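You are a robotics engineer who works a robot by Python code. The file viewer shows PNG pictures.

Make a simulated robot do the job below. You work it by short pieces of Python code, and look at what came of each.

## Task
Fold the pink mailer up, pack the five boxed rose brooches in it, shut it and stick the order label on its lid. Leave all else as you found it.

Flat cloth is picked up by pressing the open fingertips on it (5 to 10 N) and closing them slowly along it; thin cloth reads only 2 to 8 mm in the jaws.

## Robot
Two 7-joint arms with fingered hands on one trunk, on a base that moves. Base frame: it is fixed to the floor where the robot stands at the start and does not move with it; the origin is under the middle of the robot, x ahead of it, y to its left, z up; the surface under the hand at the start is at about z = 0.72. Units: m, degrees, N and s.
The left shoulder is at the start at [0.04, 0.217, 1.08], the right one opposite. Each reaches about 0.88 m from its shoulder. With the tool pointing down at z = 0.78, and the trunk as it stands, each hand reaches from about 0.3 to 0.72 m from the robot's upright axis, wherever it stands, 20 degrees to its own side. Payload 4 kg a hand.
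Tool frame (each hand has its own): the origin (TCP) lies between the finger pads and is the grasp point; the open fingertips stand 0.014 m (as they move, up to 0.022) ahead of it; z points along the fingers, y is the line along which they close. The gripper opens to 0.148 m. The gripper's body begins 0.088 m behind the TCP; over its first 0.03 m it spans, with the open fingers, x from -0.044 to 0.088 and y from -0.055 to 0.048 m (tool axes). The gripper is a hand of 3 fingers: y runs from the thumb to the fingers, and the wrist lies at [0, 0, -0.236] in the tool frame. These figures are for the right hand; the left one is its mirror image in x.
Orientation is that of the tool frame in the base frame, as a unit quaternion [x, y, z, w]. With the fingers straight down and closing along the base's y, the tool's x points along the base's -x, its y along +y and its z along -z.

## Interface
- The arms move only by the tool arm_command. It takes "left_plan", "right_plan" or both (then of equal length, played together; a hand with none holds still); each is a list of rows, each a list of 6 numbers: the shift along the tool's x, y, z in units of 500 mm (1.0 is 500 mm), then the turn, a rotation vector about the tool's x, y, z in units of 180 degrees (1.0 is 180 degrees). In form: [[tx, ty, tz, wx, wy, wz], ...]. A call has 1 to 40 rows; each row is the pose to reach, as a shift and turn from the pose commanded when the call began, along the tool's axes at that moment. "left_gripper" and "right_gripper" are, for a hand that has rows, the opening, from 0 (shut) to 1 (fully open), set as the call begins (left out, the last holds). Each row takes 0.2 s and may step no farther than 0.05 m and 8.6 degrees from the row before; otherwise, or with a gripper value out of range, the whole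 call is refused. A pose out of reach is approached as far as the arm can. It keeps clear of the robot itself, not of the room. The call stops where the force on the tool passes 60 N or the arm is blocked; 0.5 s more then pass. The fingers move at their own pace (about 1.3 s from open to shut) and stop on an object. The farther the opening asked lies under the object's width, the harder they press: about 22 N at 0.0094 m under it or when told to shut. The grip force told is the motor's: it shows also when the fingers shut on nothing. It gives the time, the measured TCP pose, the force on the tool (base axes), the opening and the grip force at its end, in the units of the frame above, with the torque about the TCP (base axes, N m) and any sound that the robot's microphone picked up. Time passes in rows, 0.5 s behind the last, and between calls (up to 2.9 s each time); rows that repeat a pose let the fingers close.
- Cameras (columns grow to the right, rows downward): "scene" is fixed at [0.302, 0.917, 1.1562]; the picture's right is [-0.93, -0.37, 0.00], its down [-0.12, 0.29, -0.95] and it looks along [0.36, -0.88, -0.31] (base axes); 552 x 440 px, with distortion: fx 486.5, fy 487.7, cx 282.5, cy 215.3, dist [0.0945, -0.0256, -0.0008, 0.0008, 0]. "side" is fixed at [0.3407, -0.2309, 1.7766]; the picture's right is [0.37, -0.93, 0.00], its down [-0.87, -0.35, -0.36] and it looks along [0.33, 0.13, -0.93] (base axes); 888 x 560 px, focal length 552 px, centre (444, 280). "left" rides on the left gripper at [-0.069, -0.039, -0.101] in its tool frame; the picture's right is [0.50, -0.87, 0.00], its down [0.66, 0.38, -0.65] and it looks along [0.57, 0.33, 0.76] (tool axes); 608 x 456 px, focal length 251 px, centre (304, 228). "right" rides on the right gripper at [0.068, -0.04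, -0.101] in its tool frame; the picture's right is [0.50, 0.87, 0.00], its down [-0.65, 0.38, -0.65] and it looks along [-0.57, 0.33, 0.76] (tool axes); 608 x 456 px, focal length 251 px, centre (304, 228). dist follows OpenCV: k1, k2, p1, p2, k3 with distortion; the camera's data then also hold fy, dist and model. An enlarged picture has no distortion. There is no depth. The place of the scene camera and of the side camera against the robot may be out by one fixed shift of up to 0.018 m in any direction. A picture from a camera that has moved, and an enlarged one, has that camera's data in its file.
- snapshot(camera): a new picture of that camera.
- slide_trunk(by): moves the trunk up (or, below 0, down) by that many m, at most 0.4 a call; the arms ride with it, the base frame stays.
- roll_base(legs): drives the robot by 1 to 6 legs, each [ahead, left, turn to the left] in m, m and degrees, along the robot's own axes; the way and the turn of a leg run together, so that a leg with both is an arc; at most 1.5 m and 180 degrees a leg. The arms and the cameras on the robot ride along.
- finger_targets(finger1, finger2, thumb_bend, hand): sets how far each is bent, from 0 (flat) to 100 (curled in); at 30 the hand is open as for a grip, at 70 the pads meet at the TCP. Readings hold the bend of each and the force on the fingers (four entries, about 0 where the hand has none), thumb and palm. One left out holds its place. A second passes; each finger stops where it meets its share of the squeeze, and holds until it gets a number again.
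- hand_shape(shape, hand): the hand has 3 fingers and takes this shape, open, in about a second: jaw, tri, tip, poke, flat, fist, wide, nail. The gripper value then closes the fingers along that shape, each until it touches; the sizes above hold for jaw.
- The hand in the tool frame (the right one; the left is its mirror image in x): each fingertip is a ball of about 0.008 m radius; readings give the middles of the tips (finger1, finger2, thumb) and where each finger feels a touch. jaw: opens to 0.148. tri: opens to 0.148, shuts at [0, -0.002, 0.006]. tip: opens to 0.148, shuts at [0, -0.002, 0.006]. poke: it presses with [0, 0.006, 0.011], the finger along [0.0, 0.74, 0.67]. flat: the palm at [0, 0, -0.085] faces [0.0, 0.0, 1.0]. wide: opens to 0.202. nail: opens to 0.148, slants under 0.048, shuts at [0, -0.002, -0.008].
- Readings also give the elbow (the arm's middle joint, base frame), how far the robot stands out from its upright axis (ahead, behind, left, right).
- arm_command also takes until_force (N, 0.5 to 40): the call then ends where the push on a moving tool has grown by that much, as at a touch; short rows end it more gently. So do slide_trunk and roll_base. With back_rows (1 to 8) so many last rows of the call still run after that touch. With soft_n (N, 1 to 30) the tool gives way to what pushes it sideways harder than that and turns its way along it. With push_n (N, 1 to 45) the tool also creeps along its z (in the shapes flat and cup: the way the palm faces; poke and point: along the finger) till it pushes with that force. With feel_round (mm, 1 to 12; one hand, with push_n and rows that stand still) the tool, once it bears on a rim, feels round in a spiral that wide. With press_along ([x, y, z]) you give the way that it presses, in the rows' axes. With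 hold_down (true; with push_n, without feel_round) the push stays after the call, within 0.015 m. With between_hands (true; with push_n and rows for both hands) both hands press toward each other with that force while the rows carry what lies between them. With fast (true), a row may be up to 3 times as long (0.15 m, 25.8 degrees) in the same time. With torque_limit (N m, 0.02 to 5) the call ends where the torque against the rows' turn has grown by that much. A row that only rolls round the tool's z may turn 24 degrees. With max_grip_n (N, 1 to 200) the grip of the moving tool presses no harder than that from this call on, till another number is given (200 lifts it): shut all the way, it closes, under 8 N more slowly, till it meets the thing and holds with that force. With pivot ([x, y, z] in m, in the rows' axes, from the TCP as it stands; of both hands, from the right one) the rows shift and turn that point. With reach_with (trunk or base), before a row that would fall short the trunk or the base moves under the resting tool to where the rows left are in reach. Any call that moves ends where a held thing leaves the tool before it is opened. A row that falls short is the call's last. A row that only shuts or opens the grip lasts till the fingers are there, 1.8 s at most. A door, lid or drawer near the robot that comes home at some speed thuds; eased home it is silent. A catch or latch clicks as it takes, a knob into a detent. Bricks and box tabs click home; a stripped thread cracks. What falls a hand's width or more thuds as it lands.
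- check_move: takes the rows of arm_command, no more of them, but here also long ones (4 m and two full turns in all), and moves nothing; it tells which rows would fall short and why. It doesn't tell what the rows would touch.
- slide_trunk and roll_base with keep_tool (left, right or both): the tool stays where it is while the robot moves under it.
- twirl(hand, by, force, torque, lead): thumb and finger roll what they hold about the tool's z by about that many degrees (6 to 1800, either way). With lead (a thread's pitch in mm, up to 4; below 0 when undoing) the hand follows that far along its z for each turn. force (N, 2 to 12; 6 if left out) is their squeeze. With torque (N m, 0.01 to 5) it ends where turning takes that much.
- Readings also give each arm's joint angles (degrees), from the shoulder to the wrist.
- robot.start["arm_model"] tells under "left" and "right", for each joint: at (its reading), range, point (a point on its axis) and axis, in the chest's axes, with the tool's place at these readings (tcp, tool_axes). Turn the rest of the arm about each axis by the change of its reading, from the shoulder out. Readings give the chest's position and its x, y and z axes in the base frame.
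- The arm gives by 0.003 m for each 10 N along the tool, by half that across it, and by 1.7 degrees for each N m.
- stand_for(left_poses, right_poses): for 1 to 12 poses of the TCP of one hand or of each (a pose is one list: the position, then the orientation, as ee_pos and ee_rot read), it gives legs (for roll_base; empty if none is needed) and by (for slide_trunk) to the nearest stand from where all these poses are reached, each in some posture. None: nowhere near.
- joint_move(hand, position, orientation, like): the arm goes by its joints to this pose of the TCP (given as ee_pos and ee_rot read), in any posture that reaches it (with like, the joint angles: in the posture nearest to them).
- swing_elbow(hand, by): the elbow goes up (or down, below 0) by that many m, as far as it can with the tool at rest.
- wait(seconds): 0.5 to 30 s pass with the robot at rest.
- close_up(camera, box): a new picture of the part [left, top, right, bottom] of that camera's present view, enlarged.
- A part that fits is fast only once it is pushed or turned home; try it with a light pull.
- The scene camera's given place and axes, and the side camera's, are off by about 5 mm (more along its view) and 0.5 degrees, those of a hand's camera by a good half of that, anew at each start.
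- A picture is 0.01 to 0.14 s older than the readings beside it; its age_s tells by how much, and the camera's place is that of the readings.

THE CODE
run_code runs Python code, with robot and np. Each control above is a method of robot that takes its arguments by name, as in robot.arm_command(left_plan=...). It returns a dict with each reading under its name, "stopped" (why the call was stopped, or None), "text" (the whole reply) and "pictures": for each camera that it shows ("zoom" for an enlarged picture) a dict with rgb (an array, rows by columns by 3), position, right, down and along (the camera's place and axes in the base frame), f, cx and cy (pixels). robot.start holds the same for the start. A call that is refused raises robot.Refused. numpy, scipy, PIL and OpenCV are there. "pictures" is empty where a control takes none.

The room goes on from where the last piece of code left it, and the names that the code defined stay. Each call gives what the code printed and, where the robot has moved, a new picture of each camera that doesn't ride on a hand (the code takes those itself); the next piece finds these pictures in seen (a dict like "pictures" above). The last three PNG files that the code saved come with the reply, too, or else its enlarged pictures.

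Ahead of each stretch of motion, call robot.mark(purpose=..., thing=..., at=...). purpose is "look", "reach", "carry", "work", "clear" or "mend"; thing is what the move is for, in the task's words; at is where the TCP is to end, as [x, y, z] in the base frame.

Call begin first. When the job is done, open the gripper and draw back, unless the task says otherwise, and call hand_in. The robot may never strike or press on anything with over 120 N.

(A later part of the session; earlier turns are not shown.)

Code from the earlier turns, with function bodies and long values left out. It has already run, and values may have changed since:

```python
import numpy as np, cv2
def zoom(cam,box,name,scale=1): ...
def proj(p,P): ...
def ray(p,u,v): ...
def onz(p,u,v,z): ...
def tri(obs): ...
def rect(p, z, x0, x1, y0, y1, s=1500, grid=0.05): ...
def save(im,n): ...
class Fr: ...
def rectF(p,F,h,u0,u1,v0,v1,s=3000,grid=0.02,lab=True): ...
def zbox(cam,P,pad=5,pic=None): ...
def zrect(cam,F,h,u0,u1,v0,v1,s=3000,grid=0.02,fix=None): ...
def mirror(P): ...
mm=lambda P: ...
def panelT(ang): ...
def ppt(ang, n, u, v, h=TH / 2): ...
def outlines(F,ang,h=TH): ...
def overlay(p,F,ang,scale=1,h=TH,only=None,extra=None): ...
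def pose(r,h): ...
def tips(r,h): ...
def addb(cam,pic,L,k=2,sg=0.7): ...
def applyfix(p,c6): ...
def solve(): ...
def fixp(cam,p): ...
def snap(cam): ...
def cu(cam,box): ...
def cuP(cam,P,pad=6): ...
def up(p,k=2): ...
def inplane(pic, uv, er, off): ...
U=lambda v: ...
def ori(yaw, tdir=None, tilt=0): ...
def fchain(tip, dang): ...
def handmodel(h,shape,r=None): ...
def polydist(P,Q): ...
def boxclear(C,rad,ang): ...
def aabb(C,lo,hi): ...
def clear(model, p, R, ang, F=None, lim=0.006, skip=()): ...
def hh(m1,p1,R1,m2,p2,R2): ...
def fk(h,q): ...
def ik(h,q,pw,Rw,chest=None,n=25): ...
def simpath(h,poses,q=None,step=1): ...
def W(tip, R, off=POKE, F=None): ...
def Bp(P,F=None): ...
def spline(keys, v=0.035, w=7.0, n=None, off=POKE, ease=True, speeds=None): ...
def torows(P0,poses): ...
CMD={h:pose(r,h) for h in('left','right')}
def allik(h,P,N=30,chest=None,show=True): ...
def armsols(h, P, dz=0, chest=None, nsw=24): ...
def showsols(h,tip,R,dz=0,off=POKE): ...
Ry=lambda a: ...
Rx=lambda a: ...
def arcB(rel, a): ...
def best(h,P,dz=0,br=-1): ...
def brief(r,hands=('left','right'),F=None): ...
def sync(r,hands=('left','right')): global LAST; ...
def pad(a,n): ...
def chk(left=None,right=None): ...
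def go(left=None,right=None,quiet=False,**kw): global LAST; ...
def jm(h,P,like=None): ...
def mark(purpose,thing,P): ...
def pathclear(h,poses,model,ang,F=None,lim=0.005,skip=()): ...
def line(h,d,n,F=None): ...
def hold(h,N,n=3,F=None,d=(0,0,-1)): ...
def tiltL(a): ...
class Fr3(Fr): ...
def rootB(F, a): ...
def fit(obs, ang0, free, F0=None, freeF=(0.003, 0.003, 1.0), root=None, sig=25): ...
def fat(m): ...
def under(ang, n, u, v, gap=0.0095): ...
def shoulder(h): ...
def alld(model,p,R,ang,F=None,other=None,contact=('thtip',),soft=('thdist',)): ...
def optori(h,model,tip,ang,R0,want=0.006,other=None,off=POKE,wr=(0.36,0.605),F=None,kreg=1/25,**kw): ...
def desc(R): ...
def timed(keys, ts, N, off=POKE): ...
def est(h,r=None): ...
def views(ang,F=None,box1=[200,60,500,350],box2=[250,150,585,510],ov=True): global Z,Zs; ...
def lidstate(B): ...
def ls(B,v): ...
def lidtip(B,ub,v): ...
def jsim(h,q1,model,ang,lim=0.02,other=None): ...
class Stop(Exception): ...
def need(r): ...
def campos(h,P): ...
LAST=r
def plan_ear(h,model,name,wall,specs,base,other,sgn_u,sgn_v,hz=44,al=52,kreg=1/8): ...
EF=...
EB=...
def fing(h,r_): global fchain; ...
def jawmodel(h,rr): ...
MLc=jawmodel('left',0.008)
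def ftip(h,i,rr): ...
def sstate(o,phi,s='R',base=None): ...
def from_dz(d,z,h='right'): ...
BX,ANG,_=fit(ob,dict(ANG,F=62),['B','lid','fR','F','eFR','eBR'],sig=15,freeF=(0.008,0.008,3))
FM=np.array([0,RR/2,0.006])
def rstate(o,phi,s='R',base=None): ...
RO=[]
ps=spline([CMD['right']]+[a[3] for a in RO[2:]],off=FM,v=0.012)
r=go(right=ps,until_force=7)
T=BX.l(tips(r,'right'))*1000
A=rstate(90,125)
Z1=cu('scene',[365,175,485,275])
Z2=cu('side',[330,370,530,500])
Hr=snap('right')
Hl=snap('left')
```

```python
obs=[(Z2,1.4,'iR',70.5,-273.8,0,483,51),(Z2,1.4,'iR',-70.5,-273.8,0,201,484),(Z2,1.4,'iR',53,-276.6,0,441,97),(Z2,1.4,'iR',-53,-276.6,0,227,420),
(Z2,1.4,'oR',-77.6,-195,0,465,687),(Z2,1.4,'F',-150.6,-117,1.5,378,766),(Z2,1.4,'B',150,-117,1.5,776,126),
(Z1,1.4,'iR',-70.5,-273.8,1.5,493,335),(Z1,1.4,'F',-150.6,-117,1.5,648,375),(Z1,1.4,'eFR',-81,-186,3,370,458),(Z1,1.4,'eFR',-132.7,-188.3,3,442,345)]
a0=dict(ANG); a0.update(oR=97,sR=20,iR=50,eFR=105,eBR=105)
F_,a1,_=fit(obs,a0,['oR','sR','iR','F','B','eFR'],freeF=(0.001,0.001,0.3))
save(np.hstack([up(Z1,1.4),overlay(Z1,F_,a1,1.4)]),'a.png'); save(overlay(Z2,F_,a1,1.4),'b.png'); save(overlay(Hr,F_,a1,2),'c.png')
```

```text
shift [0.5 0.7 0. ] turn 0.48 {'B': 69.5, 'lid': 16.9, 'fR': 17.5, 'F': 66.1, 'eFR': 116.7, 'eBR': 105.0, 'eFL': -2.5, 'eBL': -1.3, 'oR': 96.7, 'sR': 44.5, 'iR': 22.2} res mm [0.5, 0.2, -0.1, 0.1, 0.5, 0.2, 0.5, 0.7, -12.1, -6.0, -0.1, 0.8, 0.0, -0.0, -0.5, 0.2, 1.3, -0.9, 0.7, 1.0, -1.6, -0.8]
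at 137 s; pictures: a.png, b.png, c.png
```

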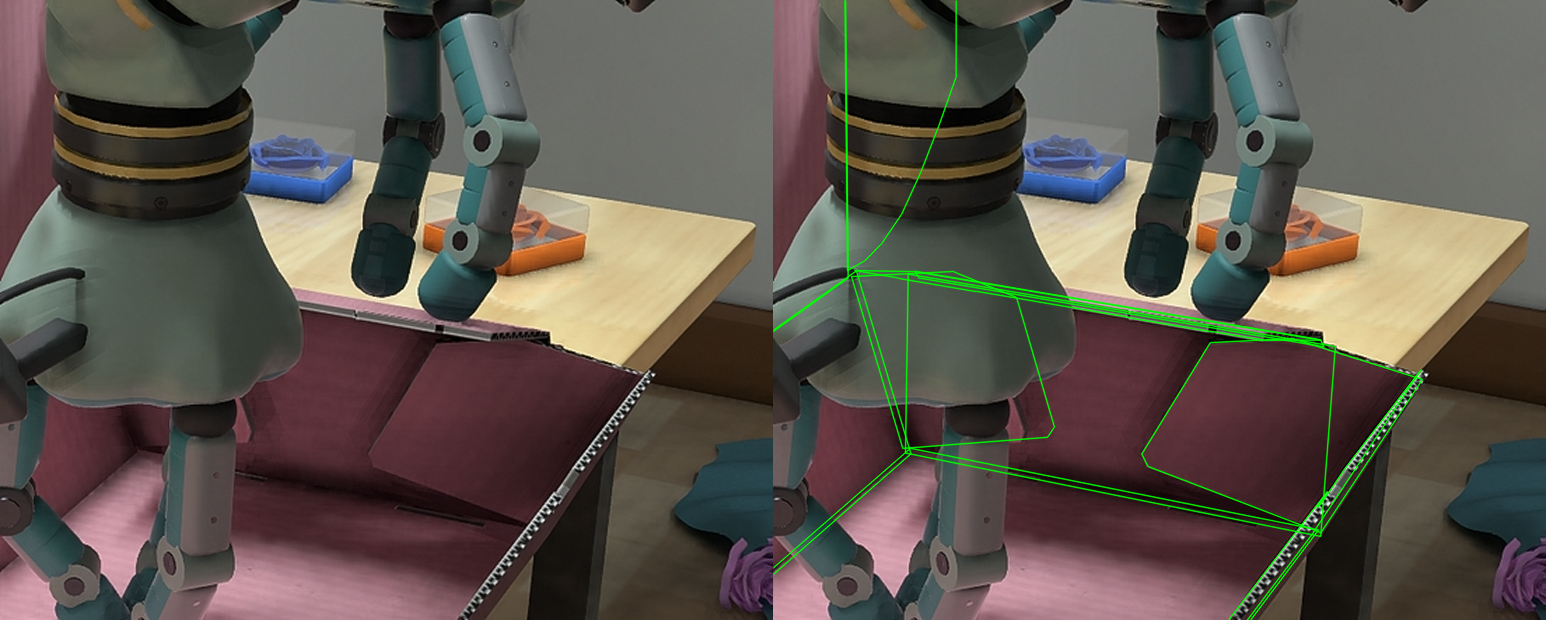

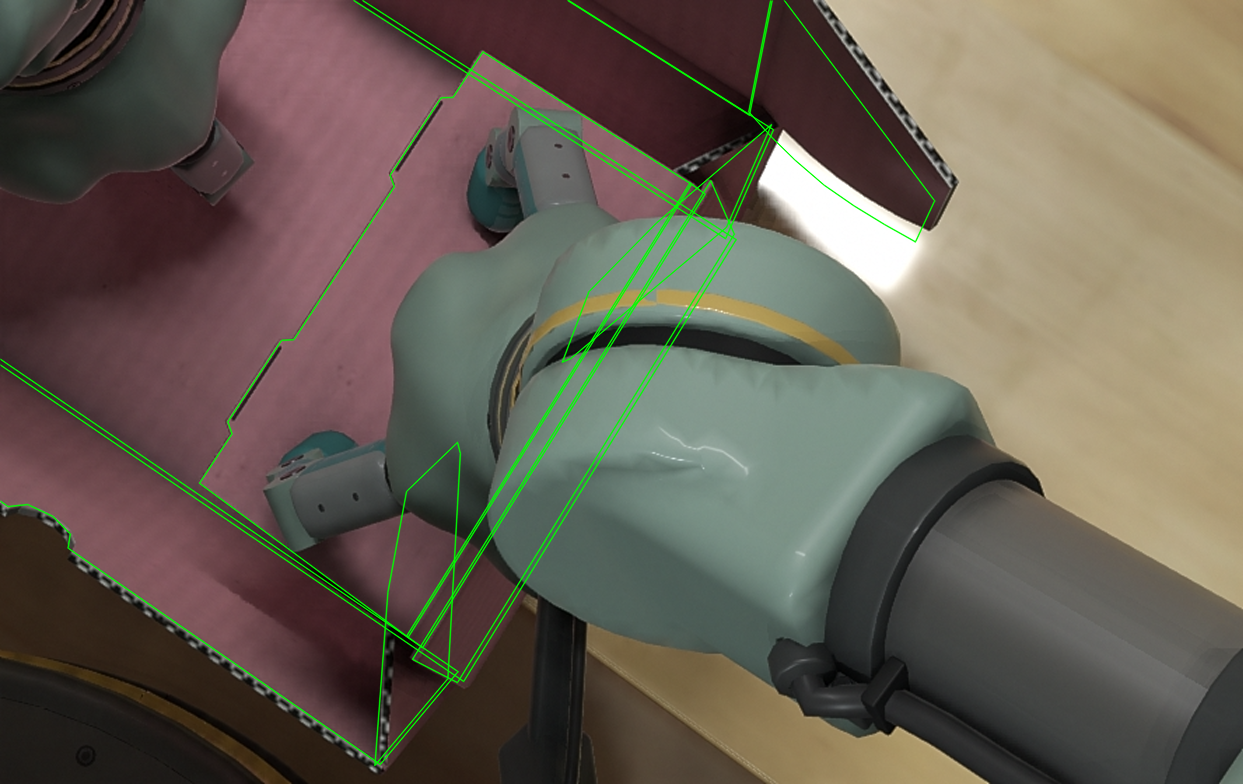

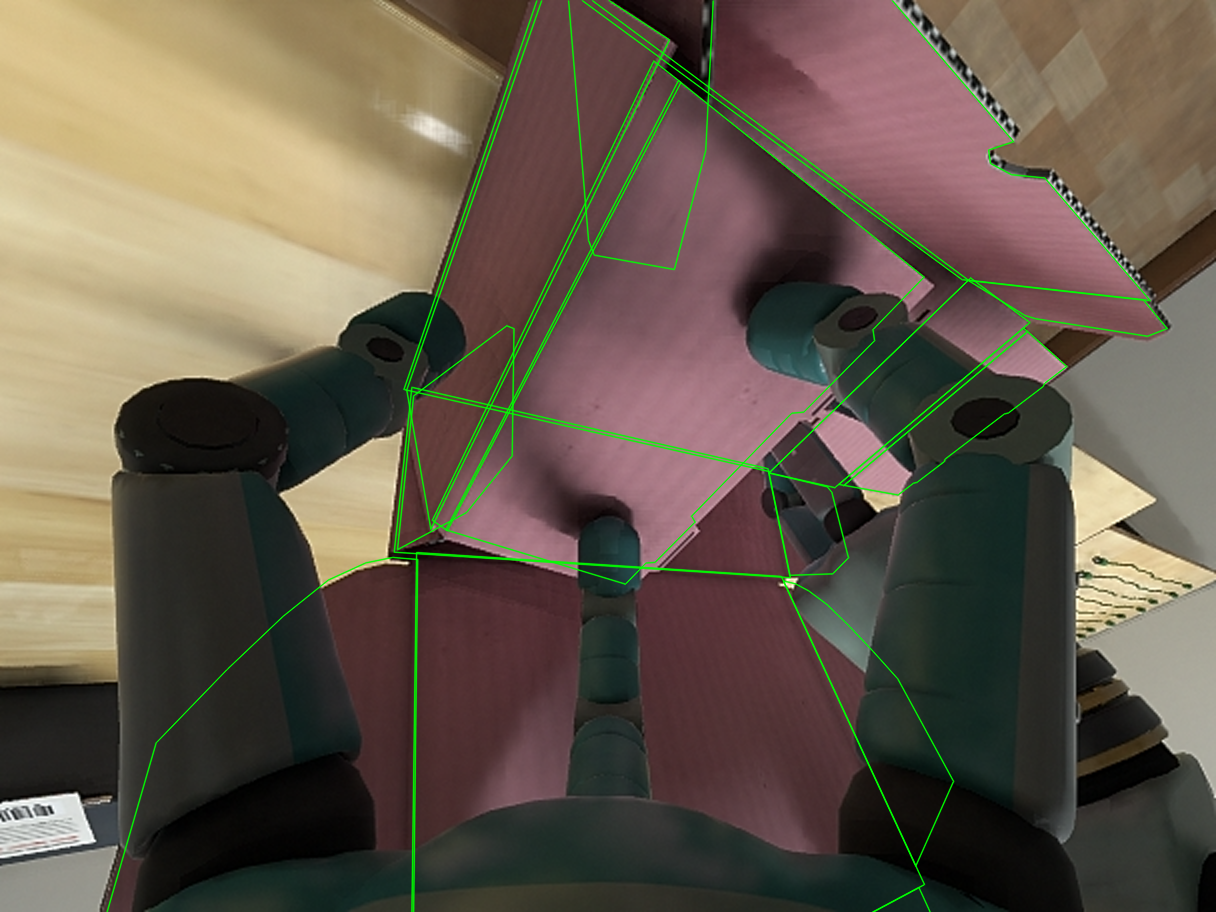

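```python
BX=F_; a1['B']=68.5; a1['lid']=15.5; a1['eBR']=112; ANG1=dict(a1)
for h in('left','right'):
    print(h,'shoulder',(BX.l(shoulder(h))*1000).round(), 'wrist dist',np.linalg.norm(CMD[h][0]+CMD[h][1]@[0,0,-0.236]-shoulder(h)).round(3))
print([ (j['range']) for j in robot.start['arm_model']['right']['joints']] if 'joints' in robot.start['arm_model']['right'] else robot.start['arm_model']['right'])
print(LAST['text'])
for a in EB: print(a[0],a[1].round(),desc(a[2]),a[3]['B'])
for a in EF: print(a[0],a[1].round(),desc(a[2]),a[3]['F'])
```

```text
left shoulder [-441.  207.  509.] wrist dist 0.538
right shoulder [-363. -219.  509.] wrist dist 0.408
{'at': [104.65, 66.43, -72.27, 114.65, -135.67, 154.13, 78.23], 'range': [[-66.0, 170.0], [-23.0, 147.0], [-147.0, 147.0], [2.0, 144.0], [-164.0, 164.0], [-164.0, 164.0], [-172.0, 172.0]], 'point': [[0.0353, -0.1448, 0.0012], [0.0353, -0.2149, 0.0013], [0.0777, -0.3153, 0.0127], [0.1995, -0.5382, 0.0549], [0.2671, -0.4936, 0.1023], [0.3681, -0.3559, 0.183], [0.3685, -0.356, 0.128]], 'axis': [[0.0, -1.0, 0.0015], [0.2571, -0.0015, -0.9664], [0.3865, -0.9164, 0.1042], [-0.5147, -0.1205, 0.8489], [0.5344, 0.7292, 0.4275], [0.1804, 0.847, -0.5001], [0.0076, -0.0015, -1.0]], 'slides': [False, False, False, False, False, False, False], 'tcp': [0.3699, -0.3562, -0.0526], 'tool_axes': [[-1.0, -0.0001, -0.0076], [-0.0001, 1.0, -0.0015], [0.0076, -0.0015, -1.0]]}
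t: 137.0
left_ee_pos: [0.4569, -0.0145, 0.7381]
left_ee_rot: [0.761, -0.648, 0.017, 0.029]
left_force: [-1.0, 1.4, 18.9]
left_still pressing with: 20
left_moment: [0.18, -0.04, 0.02]
left_gripper_width: 0.0
left_gripper_force: 21.8
left_shape: jaw
left_bend: [71.0, 71.0, 70.0]
left_finger forces: [0.0, 0.0, 0.0, 0.0, 0.1, 0.1]
left_fingertips: [[-0.0052, 0.0009, 0.0052], [0.0045, 0.0029, 0.0057], [-0.0001, -0.0068, 0.0049]]
left_joint angles: [73.4, 7.2, -114.6, 80.3, 96.5, -68.1, -72.6]
left_elbow: [0.3872, 0.232, 1.1139]
right_ee_pos: [0.4138, -0.1515, 0.8224]
right_ee_rot: [0.097, 0.985, 0.143, 0.008]
right_force: [-1.7, -0.3, 2.6]
right_moment: [0.08, -0.07, 0.0]
right_gripper_width: 0.0792
right_gripper_force: 0.1
right_shape: jaw
right_bend: [49.0, 49.0, 49.0]
right_finger forces: [0.6, 2.1, 0.0, 0.1, 0.0, 0.0]
right_fingertips: [[0.0414, 0.0219, 0.0052], [-0.0412, 0.0247, 0.0064], [-0.0008, -0.0475, 0.0057]]
right_touch: [[0.0403, 0.0262, 0.0159], [-0.044, 0.0208, 0.0151], -]
right_joint angles: [88.7, 41.4, -125.2, 115.2, 85.0, -48.6, 12.8]
right_elbow: [0.3295, -0.4432, 1.2061]
right joints allow a turn about the tool's z of: [160.0, -190.0]
trunk travel left (down, up): [-0.399, 0.106]
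robot x, y, heading: [0.004, -0.0, -0.0]
stands out: [0.512, 0.276, 0.307, 0.518]
chest position: [0.0025, -0.0005, 1.2278]
chest axes: [[1.0, 0.0001, -0.0022], [-0.0001, 1.0, 0.0012], [0.0022, -0.0012, 1.0]]
stopped in row 5 (right hand): the force on the tool changed by as much as was asked; the commanded pose now lies on the row's line, as far along as the tool got
0 [  96. -169.   40.] [97, 94, 44] 78
15 [  80. -170.   43.] [95, 92, 44] 81
45 [  53. -162.   47.] [90, 90, 46] 82
80 [  34. -137.   51.] [78, 80, 48] 81
105 [  32. -114.   53.] [66, 54, 55] 79
134 [ 42. -89.  53.] [67, 46, 51] 77
0 [-100. -169.   45.] [60, 60, 34] 74
15 [ -77. -170.   50.] [60, 60, 32] 86
45 [ -50. -162.   51.] [66, 66, 28] 87
80 [ -30. -137.   53.] [74, 74, 26] 86
105 [ -29. -114.   55.] [82, 82, 26] 84
132 [-37. -90.  55.] [90, 90, 28] 82
at 137 s; pictures: none, as the robot has not moved
```

```python
RO_=0.082; MRo=jawmodel('right',RO_); G1,G2,G3=[ftip('right',i,RO_) for i in range(3)]
def Rt(tu,tv,yaw=90):  # fingers lean by tu toward +u and tv toward +v
    return ori(yaw,np.degrees(np.arctan2(tv,tu)),np.hypot(tu,tv))
def tipsB(P,rr,h='right'):
    p,R=Bp(P); rr=rr if hasattr(rr,'__len__') else [rr]*3
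    return [(1000*(p+R@ftip(h,i,rr[i]))).round().astype(int).tolist() for i in range(3)]
CMD['right']=est('right')
K1=W((18,-63,105),Rt(3,14),G2); K2=W((15,-63,105),Rt(15,12),G2); K3=W((48.5,-63,104),Rt(15,12),G2)
for K,Fa in((K1,66),(K2,66),(K3,88)):
    a=dict(ANG1); a['F']=Fa; a['eFR']=105
    print(tipsB(K,RO_),clear(MRo,*Bp(K),a,lim=0.008),best('right',K,0,-1),campos('right',K) if False else '',hh(MRo,*Bp(K),MLc,*Bp(CMD['left'])))
ps=spline([CMD['right'],K1,K2,K3],off=G2,v=0.012,w=4)
for P in ps: print(tipsB(P,RO_),clear(MRo,*Bp(P),ANG1,lim=0.004))
print(chk(right=ps))
```

```text
[[-124, -62, 98], [18, -63, 105], [-52, -182, 72]] {'iR:f2dist': 5.7, 'iR:f2tip': 0.6} ([69, 49, -103, 126, 77, -73, 25], 18)  (68, 'f2tip', 'palm')
[[-122, -59, 69], [15, -63, 105], [-50, -181, 61]] {'F:f1dist': 5.8, 'F:f1tip': 4.8, 'iR:f2dist': 5.3, 'iR:f2tip': 0.6} ([65, 47, -107, 132, 58, -82, 42], 12)  (68, 'f2tip', 'palm')
[[-89, -59, 68], [49, -63, 104], [-17, -181, 60]] {'F:f1dist': -0.9, 'F:f1tip': -0.9, 'F:f1mid': 6.4, 'iR:f2dist': 4.4, 'iR:f2tip': -0.3} ([66, 47, -105, 126, 61, -77, 34], 18)  (72, 'f2tip', 'palm')
[[-80, -48, 108], [62, -50, 107], [-11, -167, 73]] {'iR:f2dist': 3.9, 'iR:f1tip': 3.4, 'iR:f2tip': -1.2}
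[[-91, -51, 106], [51, -53, 107], [-22, -171, 73]] {'iR:f2tip': -0.7}
[[-105, -56, 104], [37, -57, 106], [-34, -175, 72]] {'iR:f2tip': -0.2}
[[-115, -59, 101], [27, -60, 105], [-44, -179, 72]] {'iR:f2tip': 0.3}
[[-122, -61, 99], [20, -62, 105], [-50, -181, 72]] {'iR:f2tip': 0.5}
[[-124, -62, 95], [17, -63, 105], [-52, -182, 71]] {'iR:f2tip': 0.6}
[[-125, -61, 86], [16, -63, 105], [-52, -182, 67]] {'iR:f2tip': 0.7}
[[-124, -60, 77], [15, -63, 105], [-52, -182, 64]] {'iR:f2tip': 0.6}
[[-122, -59, 69], [15, -63, 105], [-50, -181, 62]] {'iR:f2tip': 0.6}
[[-118, -59, 68], [20, -63, 105], [-46, -181, 61]] {'F:f1dist': 1.5, 'F:f1tip': 0.3, 'iR:f2tip': 0.5}
[[-106, -59, 68], [31, -63, 105], [-34, -181, 61]] {'F:f1dist': -6.3, 'F:f1tip': -9.5, 'iR:f2tip': 0.2}
[[-94, -59, 68], [43, -63, 104], [-22, -181, 61]] {'F:f1dist': 1.1, 'F:f1tip': -0.7, 'iR:f2tip': -0.2}
[[-89, -59, 68], [49, -63, 104], [-17, -181, 60]] {'iR:f2tip': -0.3}
every row is in reach
right fingertips at the last pose, as now bent (base frame): [[0.362, -0.135, 0.791], [0.44, -0.15, 0.813], [0.391, -0.211, 0.788]]
at 137 s; pictures: scene, side
```

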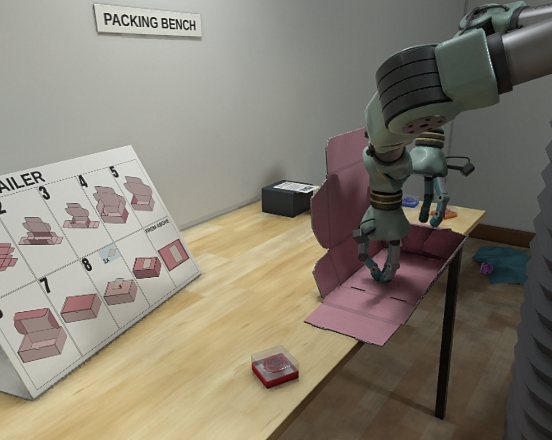

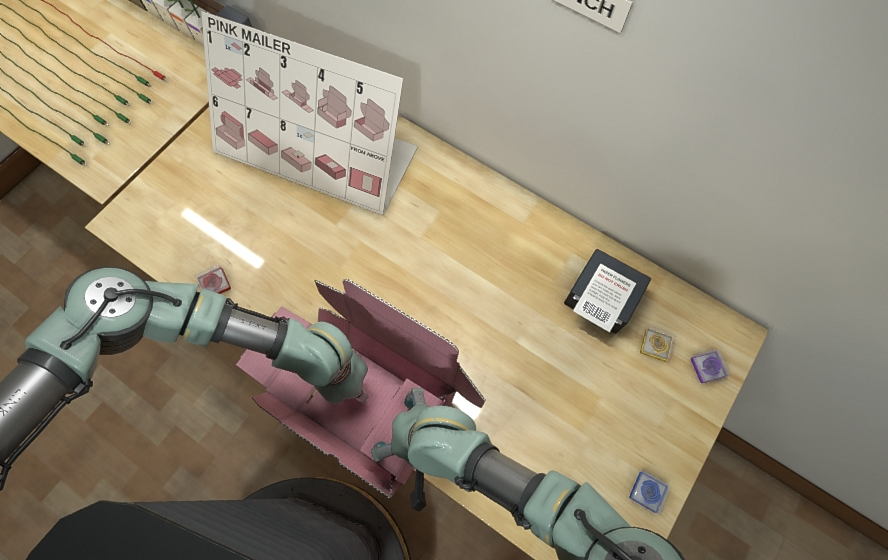

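```python
ps=spline([CMD['right'],K1,K2,K3],off=G2,speeds=[0.022,0.012,0.012],w=4)
mark('work','pink mailer front wall',ps[-1]); r=go(right=ps,right_gripper=1.0)
print((BX.l(tips(r,'right'))*1000).round(1))
A=dict(ANG1); A.update(F=88,eFR=105)
def look3(A,F=None,b1=[345,160,495,290],b2=[300,350,530,520],hand='right'):
    global Z1,Z2,Hh
    F=F or BX
    Z1=cu('scene',b1); Z2=cu('side',b2); Hh=snap(hand)
    save(np.hstack([up(Z1,1.4),overlay(Z1,F,A,1.4)]),'a.png'); save(overlay(Z2,F,A,1.4),'b.png'); save(np.hstack([up(Hh,1.4),overlay(Hh,F,A,1.4)]),'c.png')
look3(A)
```

```text
t 139.8 stopped: None chest z 1.2276
  left thumb [20.1 55.  13.4] tcp [13.7 53.  18.4] F [ 0.1  1.2 20.1] ff [0.0, 0.0, 0.0, 0.0, 0.1, 0.0] q [73, 7, -114, 80, 96, -68, -73] w 0.0 err 2.6 0.4
  right thumb [ -19.7 -184.    62.1] tcp [ -24.9 -104.1   85.1] F [-7.7 -2.6  5.9] ff [5.3, 3.3, 0.0, 0.0, 0.0, 0.0] q [81, 42, -125, 128, 54, -68, 45] w 0.1484 err 5.1 0.8
  > right joints allow a turn about the tool's z of: [140.0, -230.0]
  + left_still pressing with 20
  + right_touch [[0.0709, 0.0418, 0.0023], [-0.068, 0.0397, 0.0126], None]
[[ -99.3  -60.5   71.2]
 [  41.9  -65.8  104.7]
 [ -19.7 -184.    62.1]]
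at 141 s; pictures: scene, side, a.png, b.png, c.png
```

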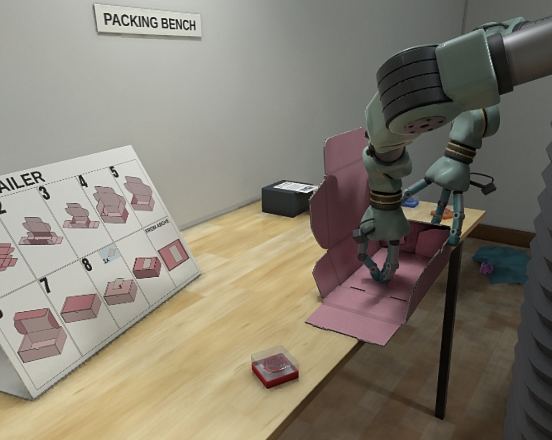

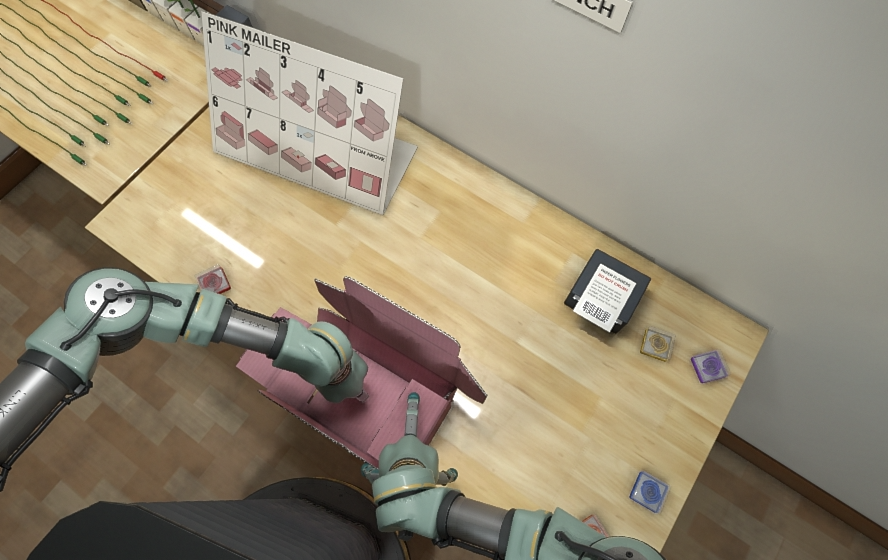

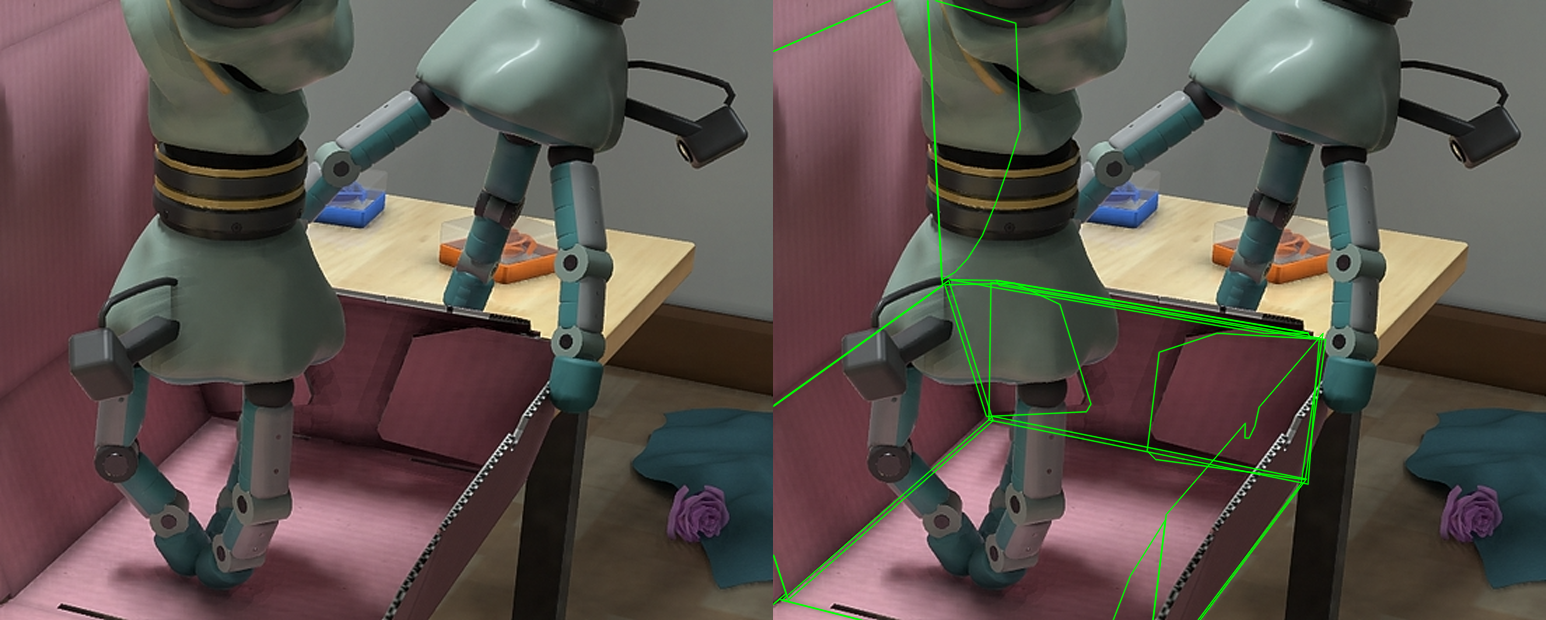

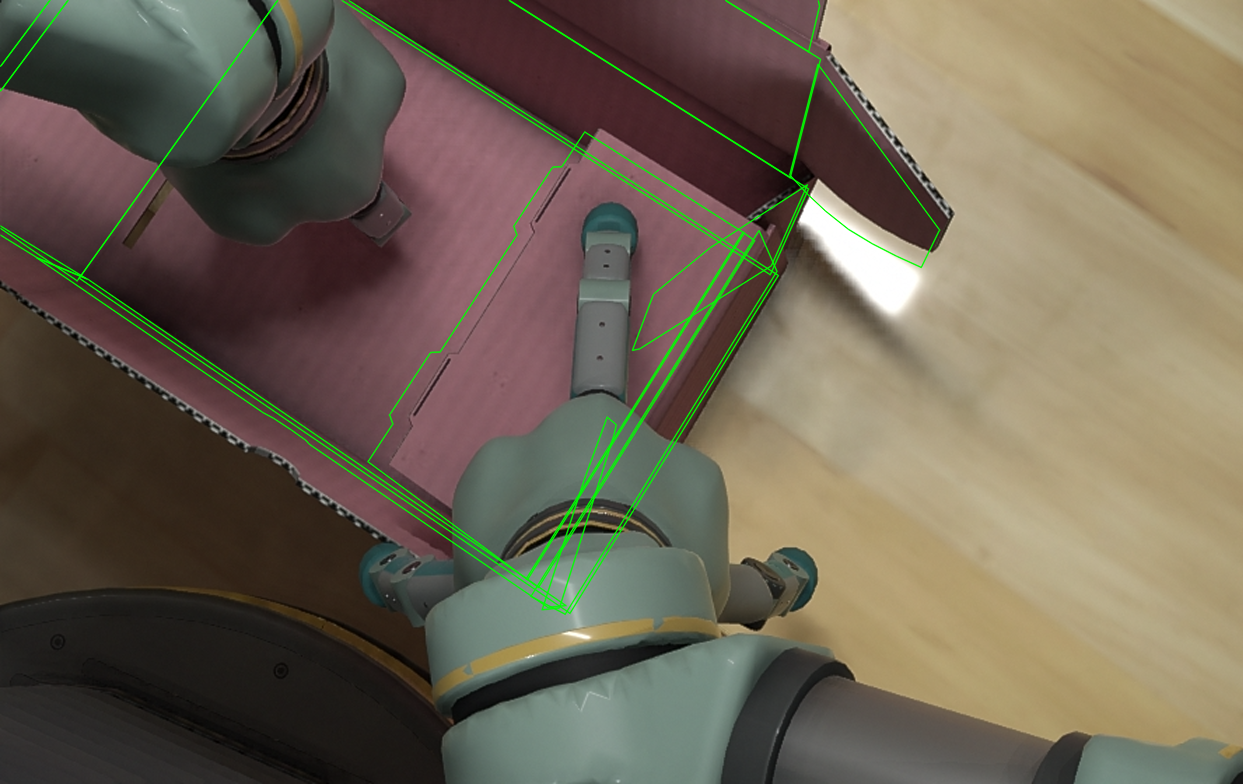

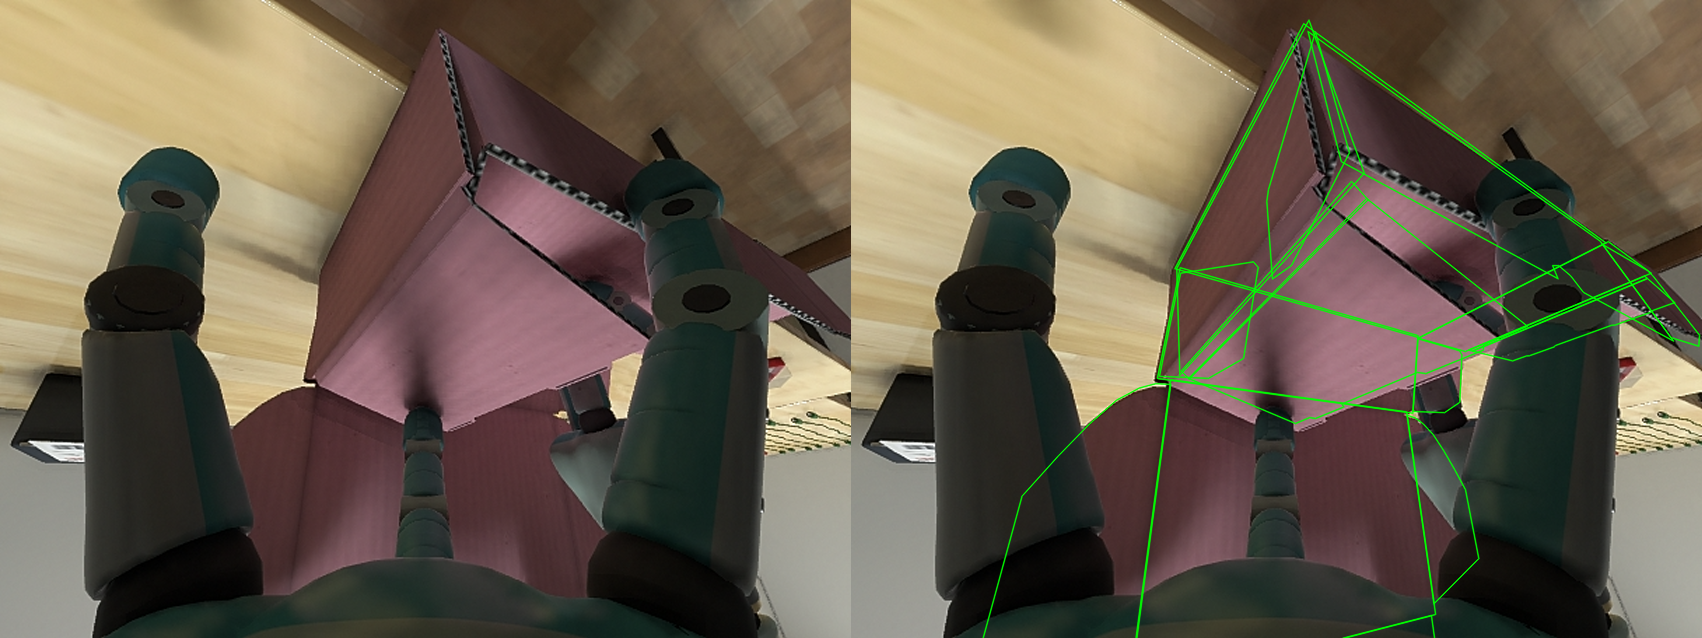

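```python
Z3=cu('right',[270,70,430,200]); Z4=cu('scene',[405,205,470,265])
save(up(Z3,1.8),'a.png'); save(up(Z4,1.8),'b.png')
obs=[(Z2,1.4,'iR',70.5,-273.8,0,599,129),(Z2,1.4,'iR',-70.5,-273.8,0,390,466),(Z2,1.4,'B',150,-117,1.5,812,183),(Z2,1.4,'F',-150.6,-10.5,1.5,297,482),(Z2,1.4,'F',-150.6,10.5,1.5,250,449),
(Z1,1.4,'iR',-70.5,-273.8,1.5,491,315),(Z1,1.4,'eFR',-81,-186,3,380,437),(Z1,1.4,'eFR',-132.7,-188.3,3,414,336),
(Hh,1.4,'F',-150.6,-117,1.5,487,149),(Hh,1.4,'oR',-77.6,-195,1.5,470,176),(Hh,1.4,'oR',-77.6,-120,1.5,441,33),(Hh,1.4,'iR',-73.4,-201.5,1.5,472,197),(Hh,1.4,'iR',70.5,-273.8,0,452,431),(Hh,1.4,'B',150,-117,1.5,306,380)]
a0=dict(ANG1); a0.update(F=80,oR=93)
F_,a2,_=fit(obs,a0,['oR','sR','iR','F','B','eFR'],freeF=(0.003,0.003,1))
save(overlay(Z3,F_,a2,1.8),'c.png')
```

```text
shift [ 1.9 -1.7  0. ] turn 1.47 {'B': 71.6, 'lid': 15.5, 'fR': 17.5, 'F': 77.4, 'eFR': 111.2, 'eBR': 112.0, 'eFL': -2.5, 'eBL': -1.3, 'oR': 93.5, 'sR': 56.8, 'iR': 10.9} res mm [0.3, 0.4, 0.3, 0.4, -0.7, -0.5, 0.4, -0.3, 0.5, 0.7, -0.3, 1.6, -0.6, -0.2, -3.3, 0.7, 3.9, -7.9, 0.6, -0.4, -1.1, -2.1, 2.7, 1.6, -10.2, 0.7, 0.4, 0.8]
at 141 s; pictures: a.png, b.png, c.png
```

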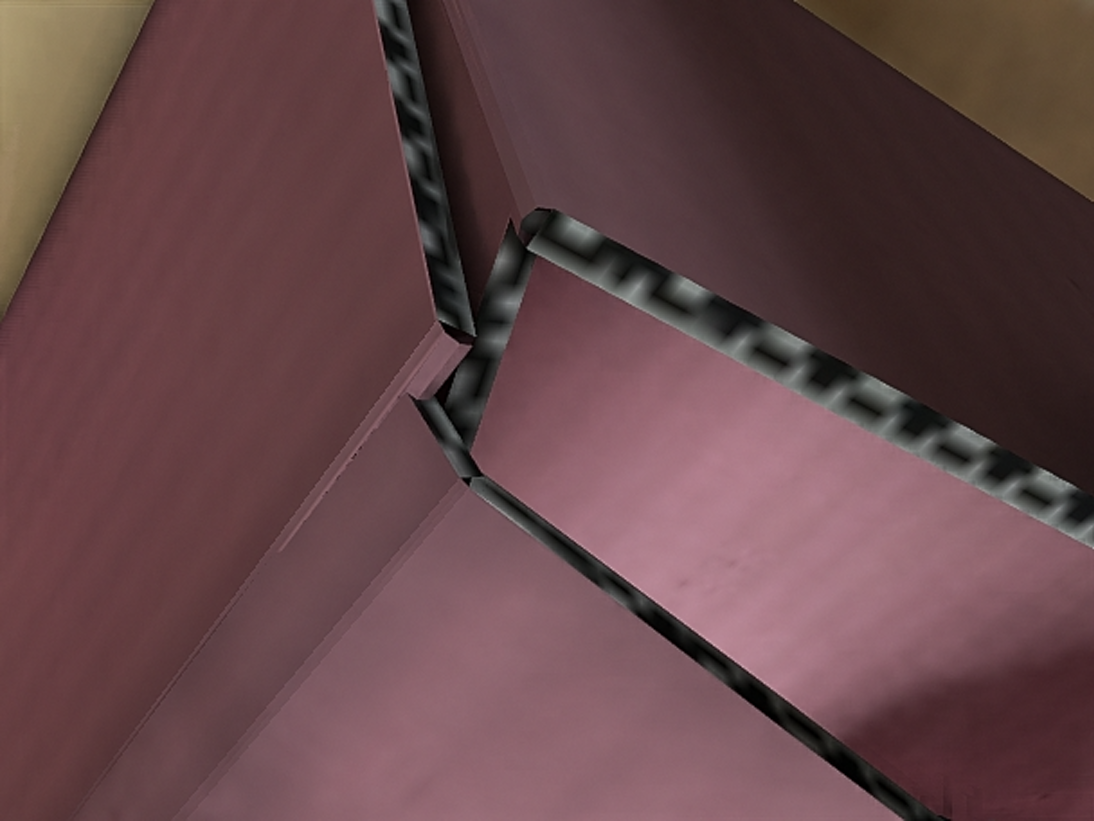

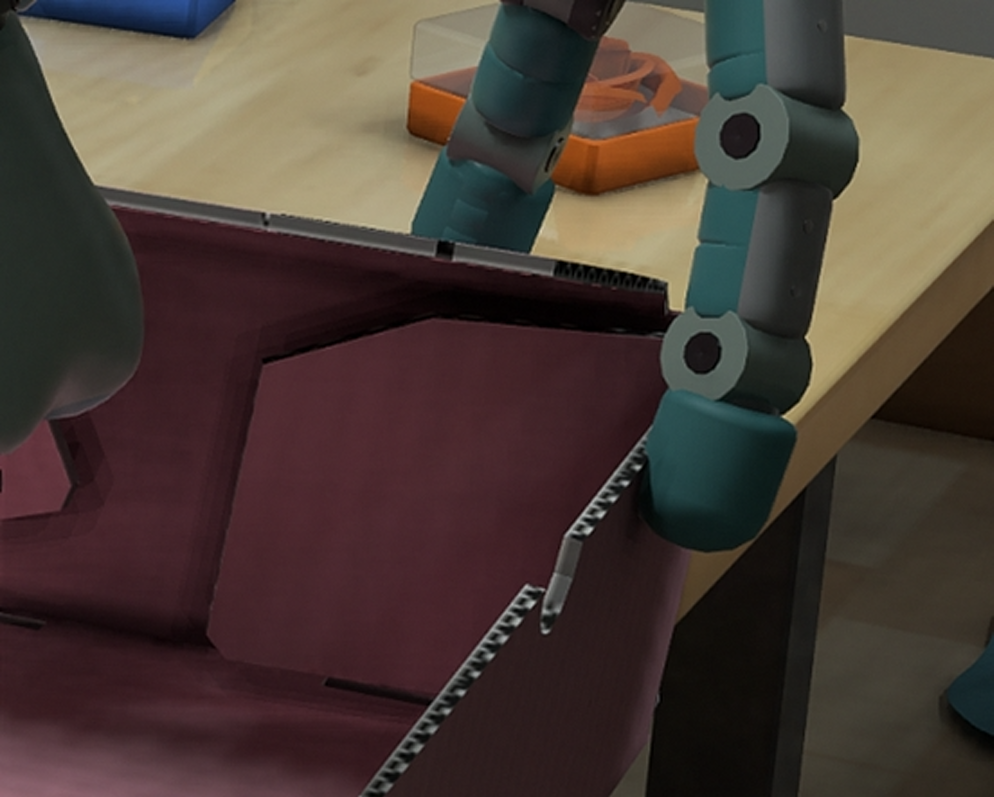

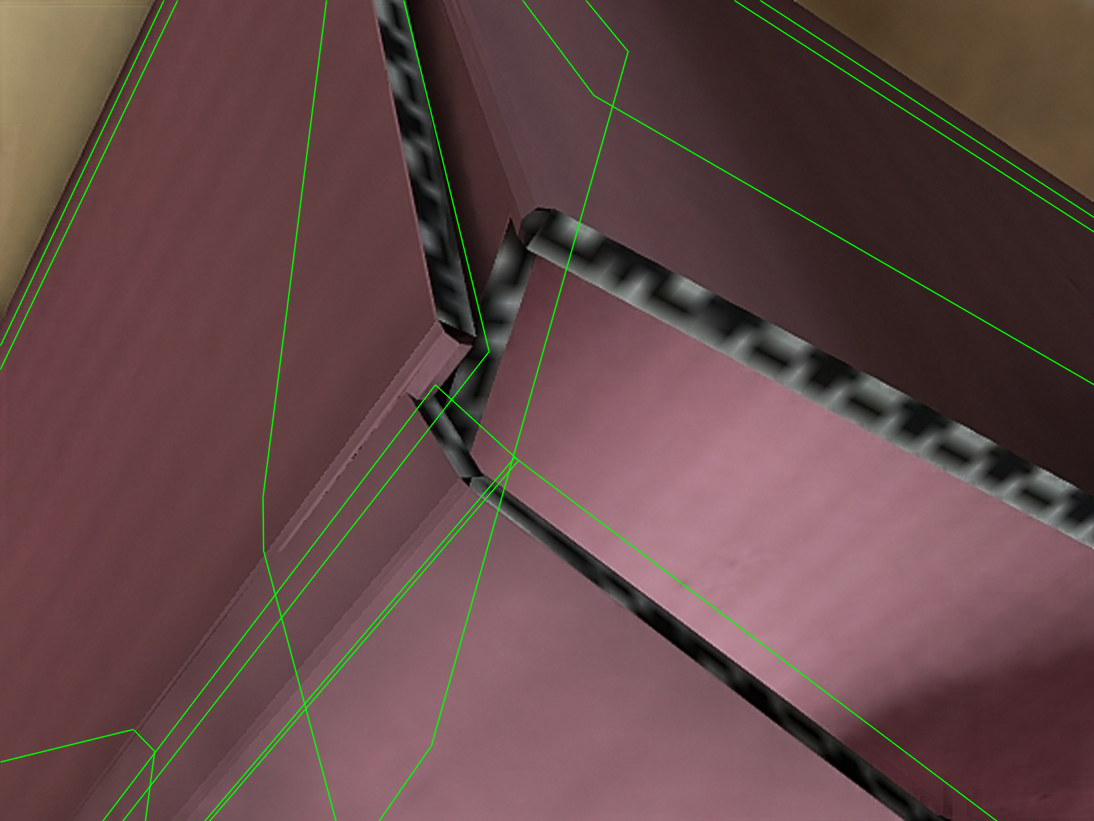

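```python
a2['F']=80
views(a2,F_)
```

```text
at 141 s; pictures: a.png, b.png
```

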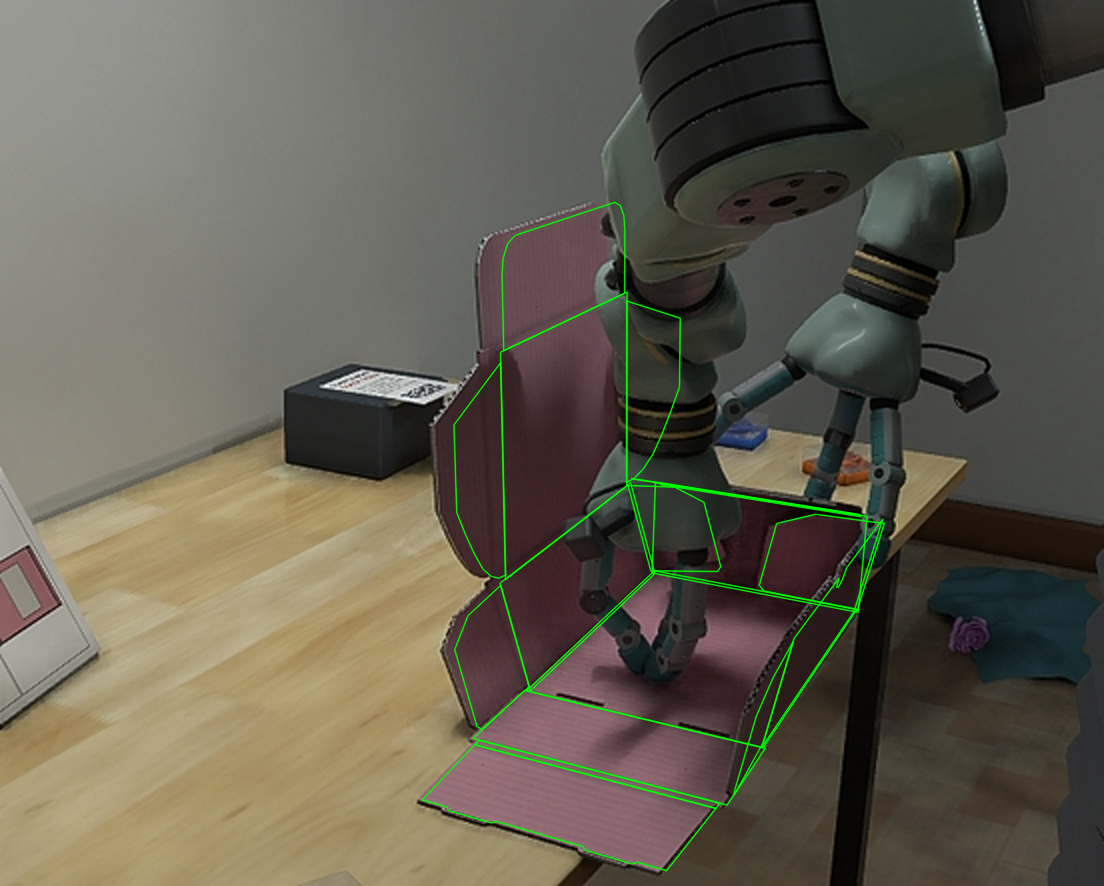

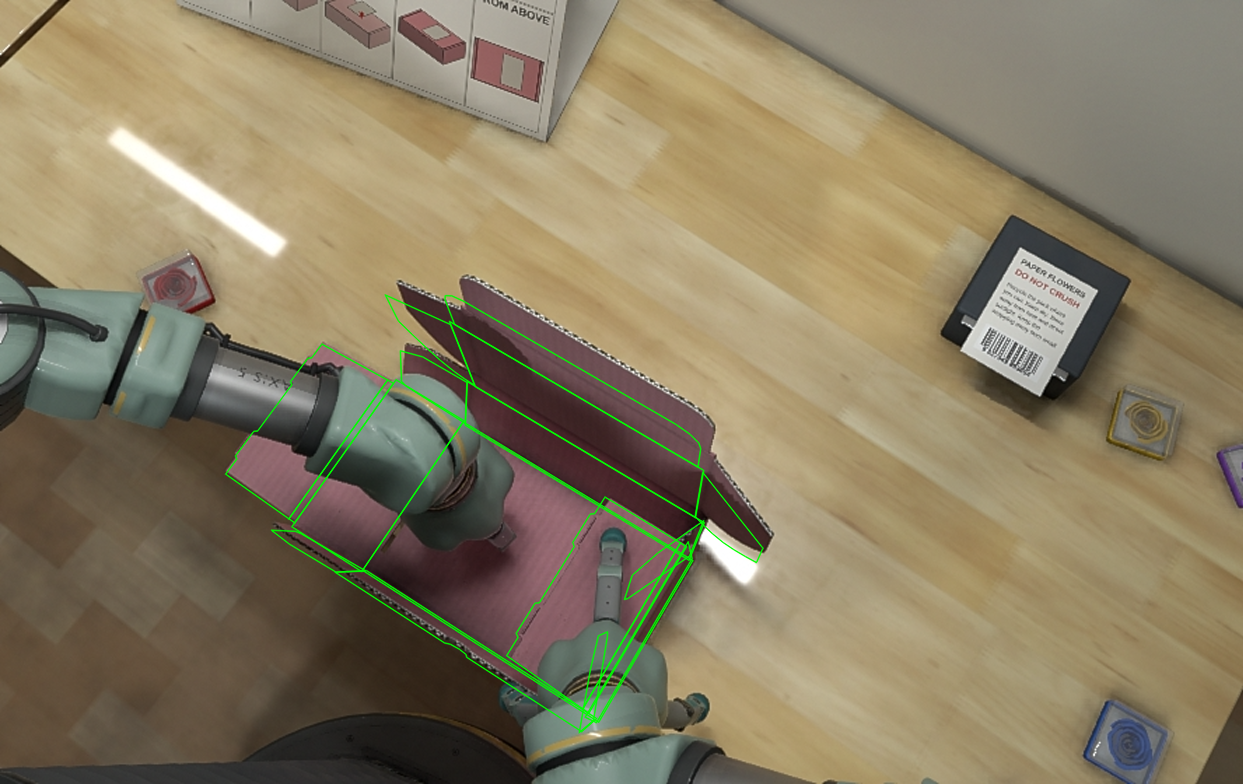

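```python
BX=F_; ANG1=dict(a2); ANG1.update(B=67.5,F=78.5)
CMD['right']=est('right'); print(tipsB(CMD['right'],RO_),(BX.l(tips(LAST,'right'))*1000).round(1))
K4=W((45,-73,103),Rt(15,12),G2); K5=W((47,-72,91),Rt(13,10),G2)
print(tipsB(K4,RO_),tipsB(K5,RO_))
ps=spline([CMD['right'],K4,K5],off=G2,v=0.004,w=3,ease=False); print(len(ps))
mark('work','pink mailer right inner wall',ps[-1]); r=go(right=ps,until_force=8)
print((BX.l(tips(r,'right'))*1000).round(1))
A=dict(ANG1); A.update(F=86,eFR=95,oR=90,sR=45,iR=35)
look3(A)
```

```text
[[-95, -57, 68], [42, -63, 105], [-25, -180, 60]] [[-102.7  -56.2   71.2]
 [  38.3  -65.1  104.7]
 [ -26.2 -181.7   62.1]]
[[-92, -69, 67], [45, -73, 103], [-20, -191, 59]] [[-91, -69, 59], [47, -72, 91], [-20, -192, 54]]
7
t 142.7 stopped: stopped in row 7 (right hand): the force on the tool changed by as much as was asked; the commanded pose now lies on the row's line, as far along as the tool got chest z 1.2272
  left thumb [19.9 56.3 13.4] tcp [13.5 54.4 18.4] F [-0.7  1.2 20.6] ff [0.0, 0.1, 0.1, 0.0, 0.0, 0.1] q [73, 7, -114, 80, 96, -68, -73] w 0.0 err 2.7 0.4
  right thumb [ -19.  -190.1   62.9] tcp [ -22.7 -110.9   84.5] F [-1.5  1.3  4. ] ff [1.0, 3.8, 0.1, 0.0, 0.0, 0.0] q [82, 43, -126, 127, 55, -66, 41] w 0.1484 err 0.0 0.0
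  > right joints allow a turn about the tool's z of: [140.0, -220.0]
  > stopped in row 7 (right hand): the force on the tool changed by as much as was asked; the commanded pose now lies on the row's line, as far along as the tool got
  + left_still pressing with 20
  + right_touch [[0.0623, 0.0387, 0.004], [-0.0709, 0.0403, 0.0118], None]
[[ -89.6  -68.6   67.5]
 [  48.   -72.5  105.4]
 [ -19.  -190.1   62.9]]
at 143 s; pictures: scene, side, a.png, b.png, c.png
```

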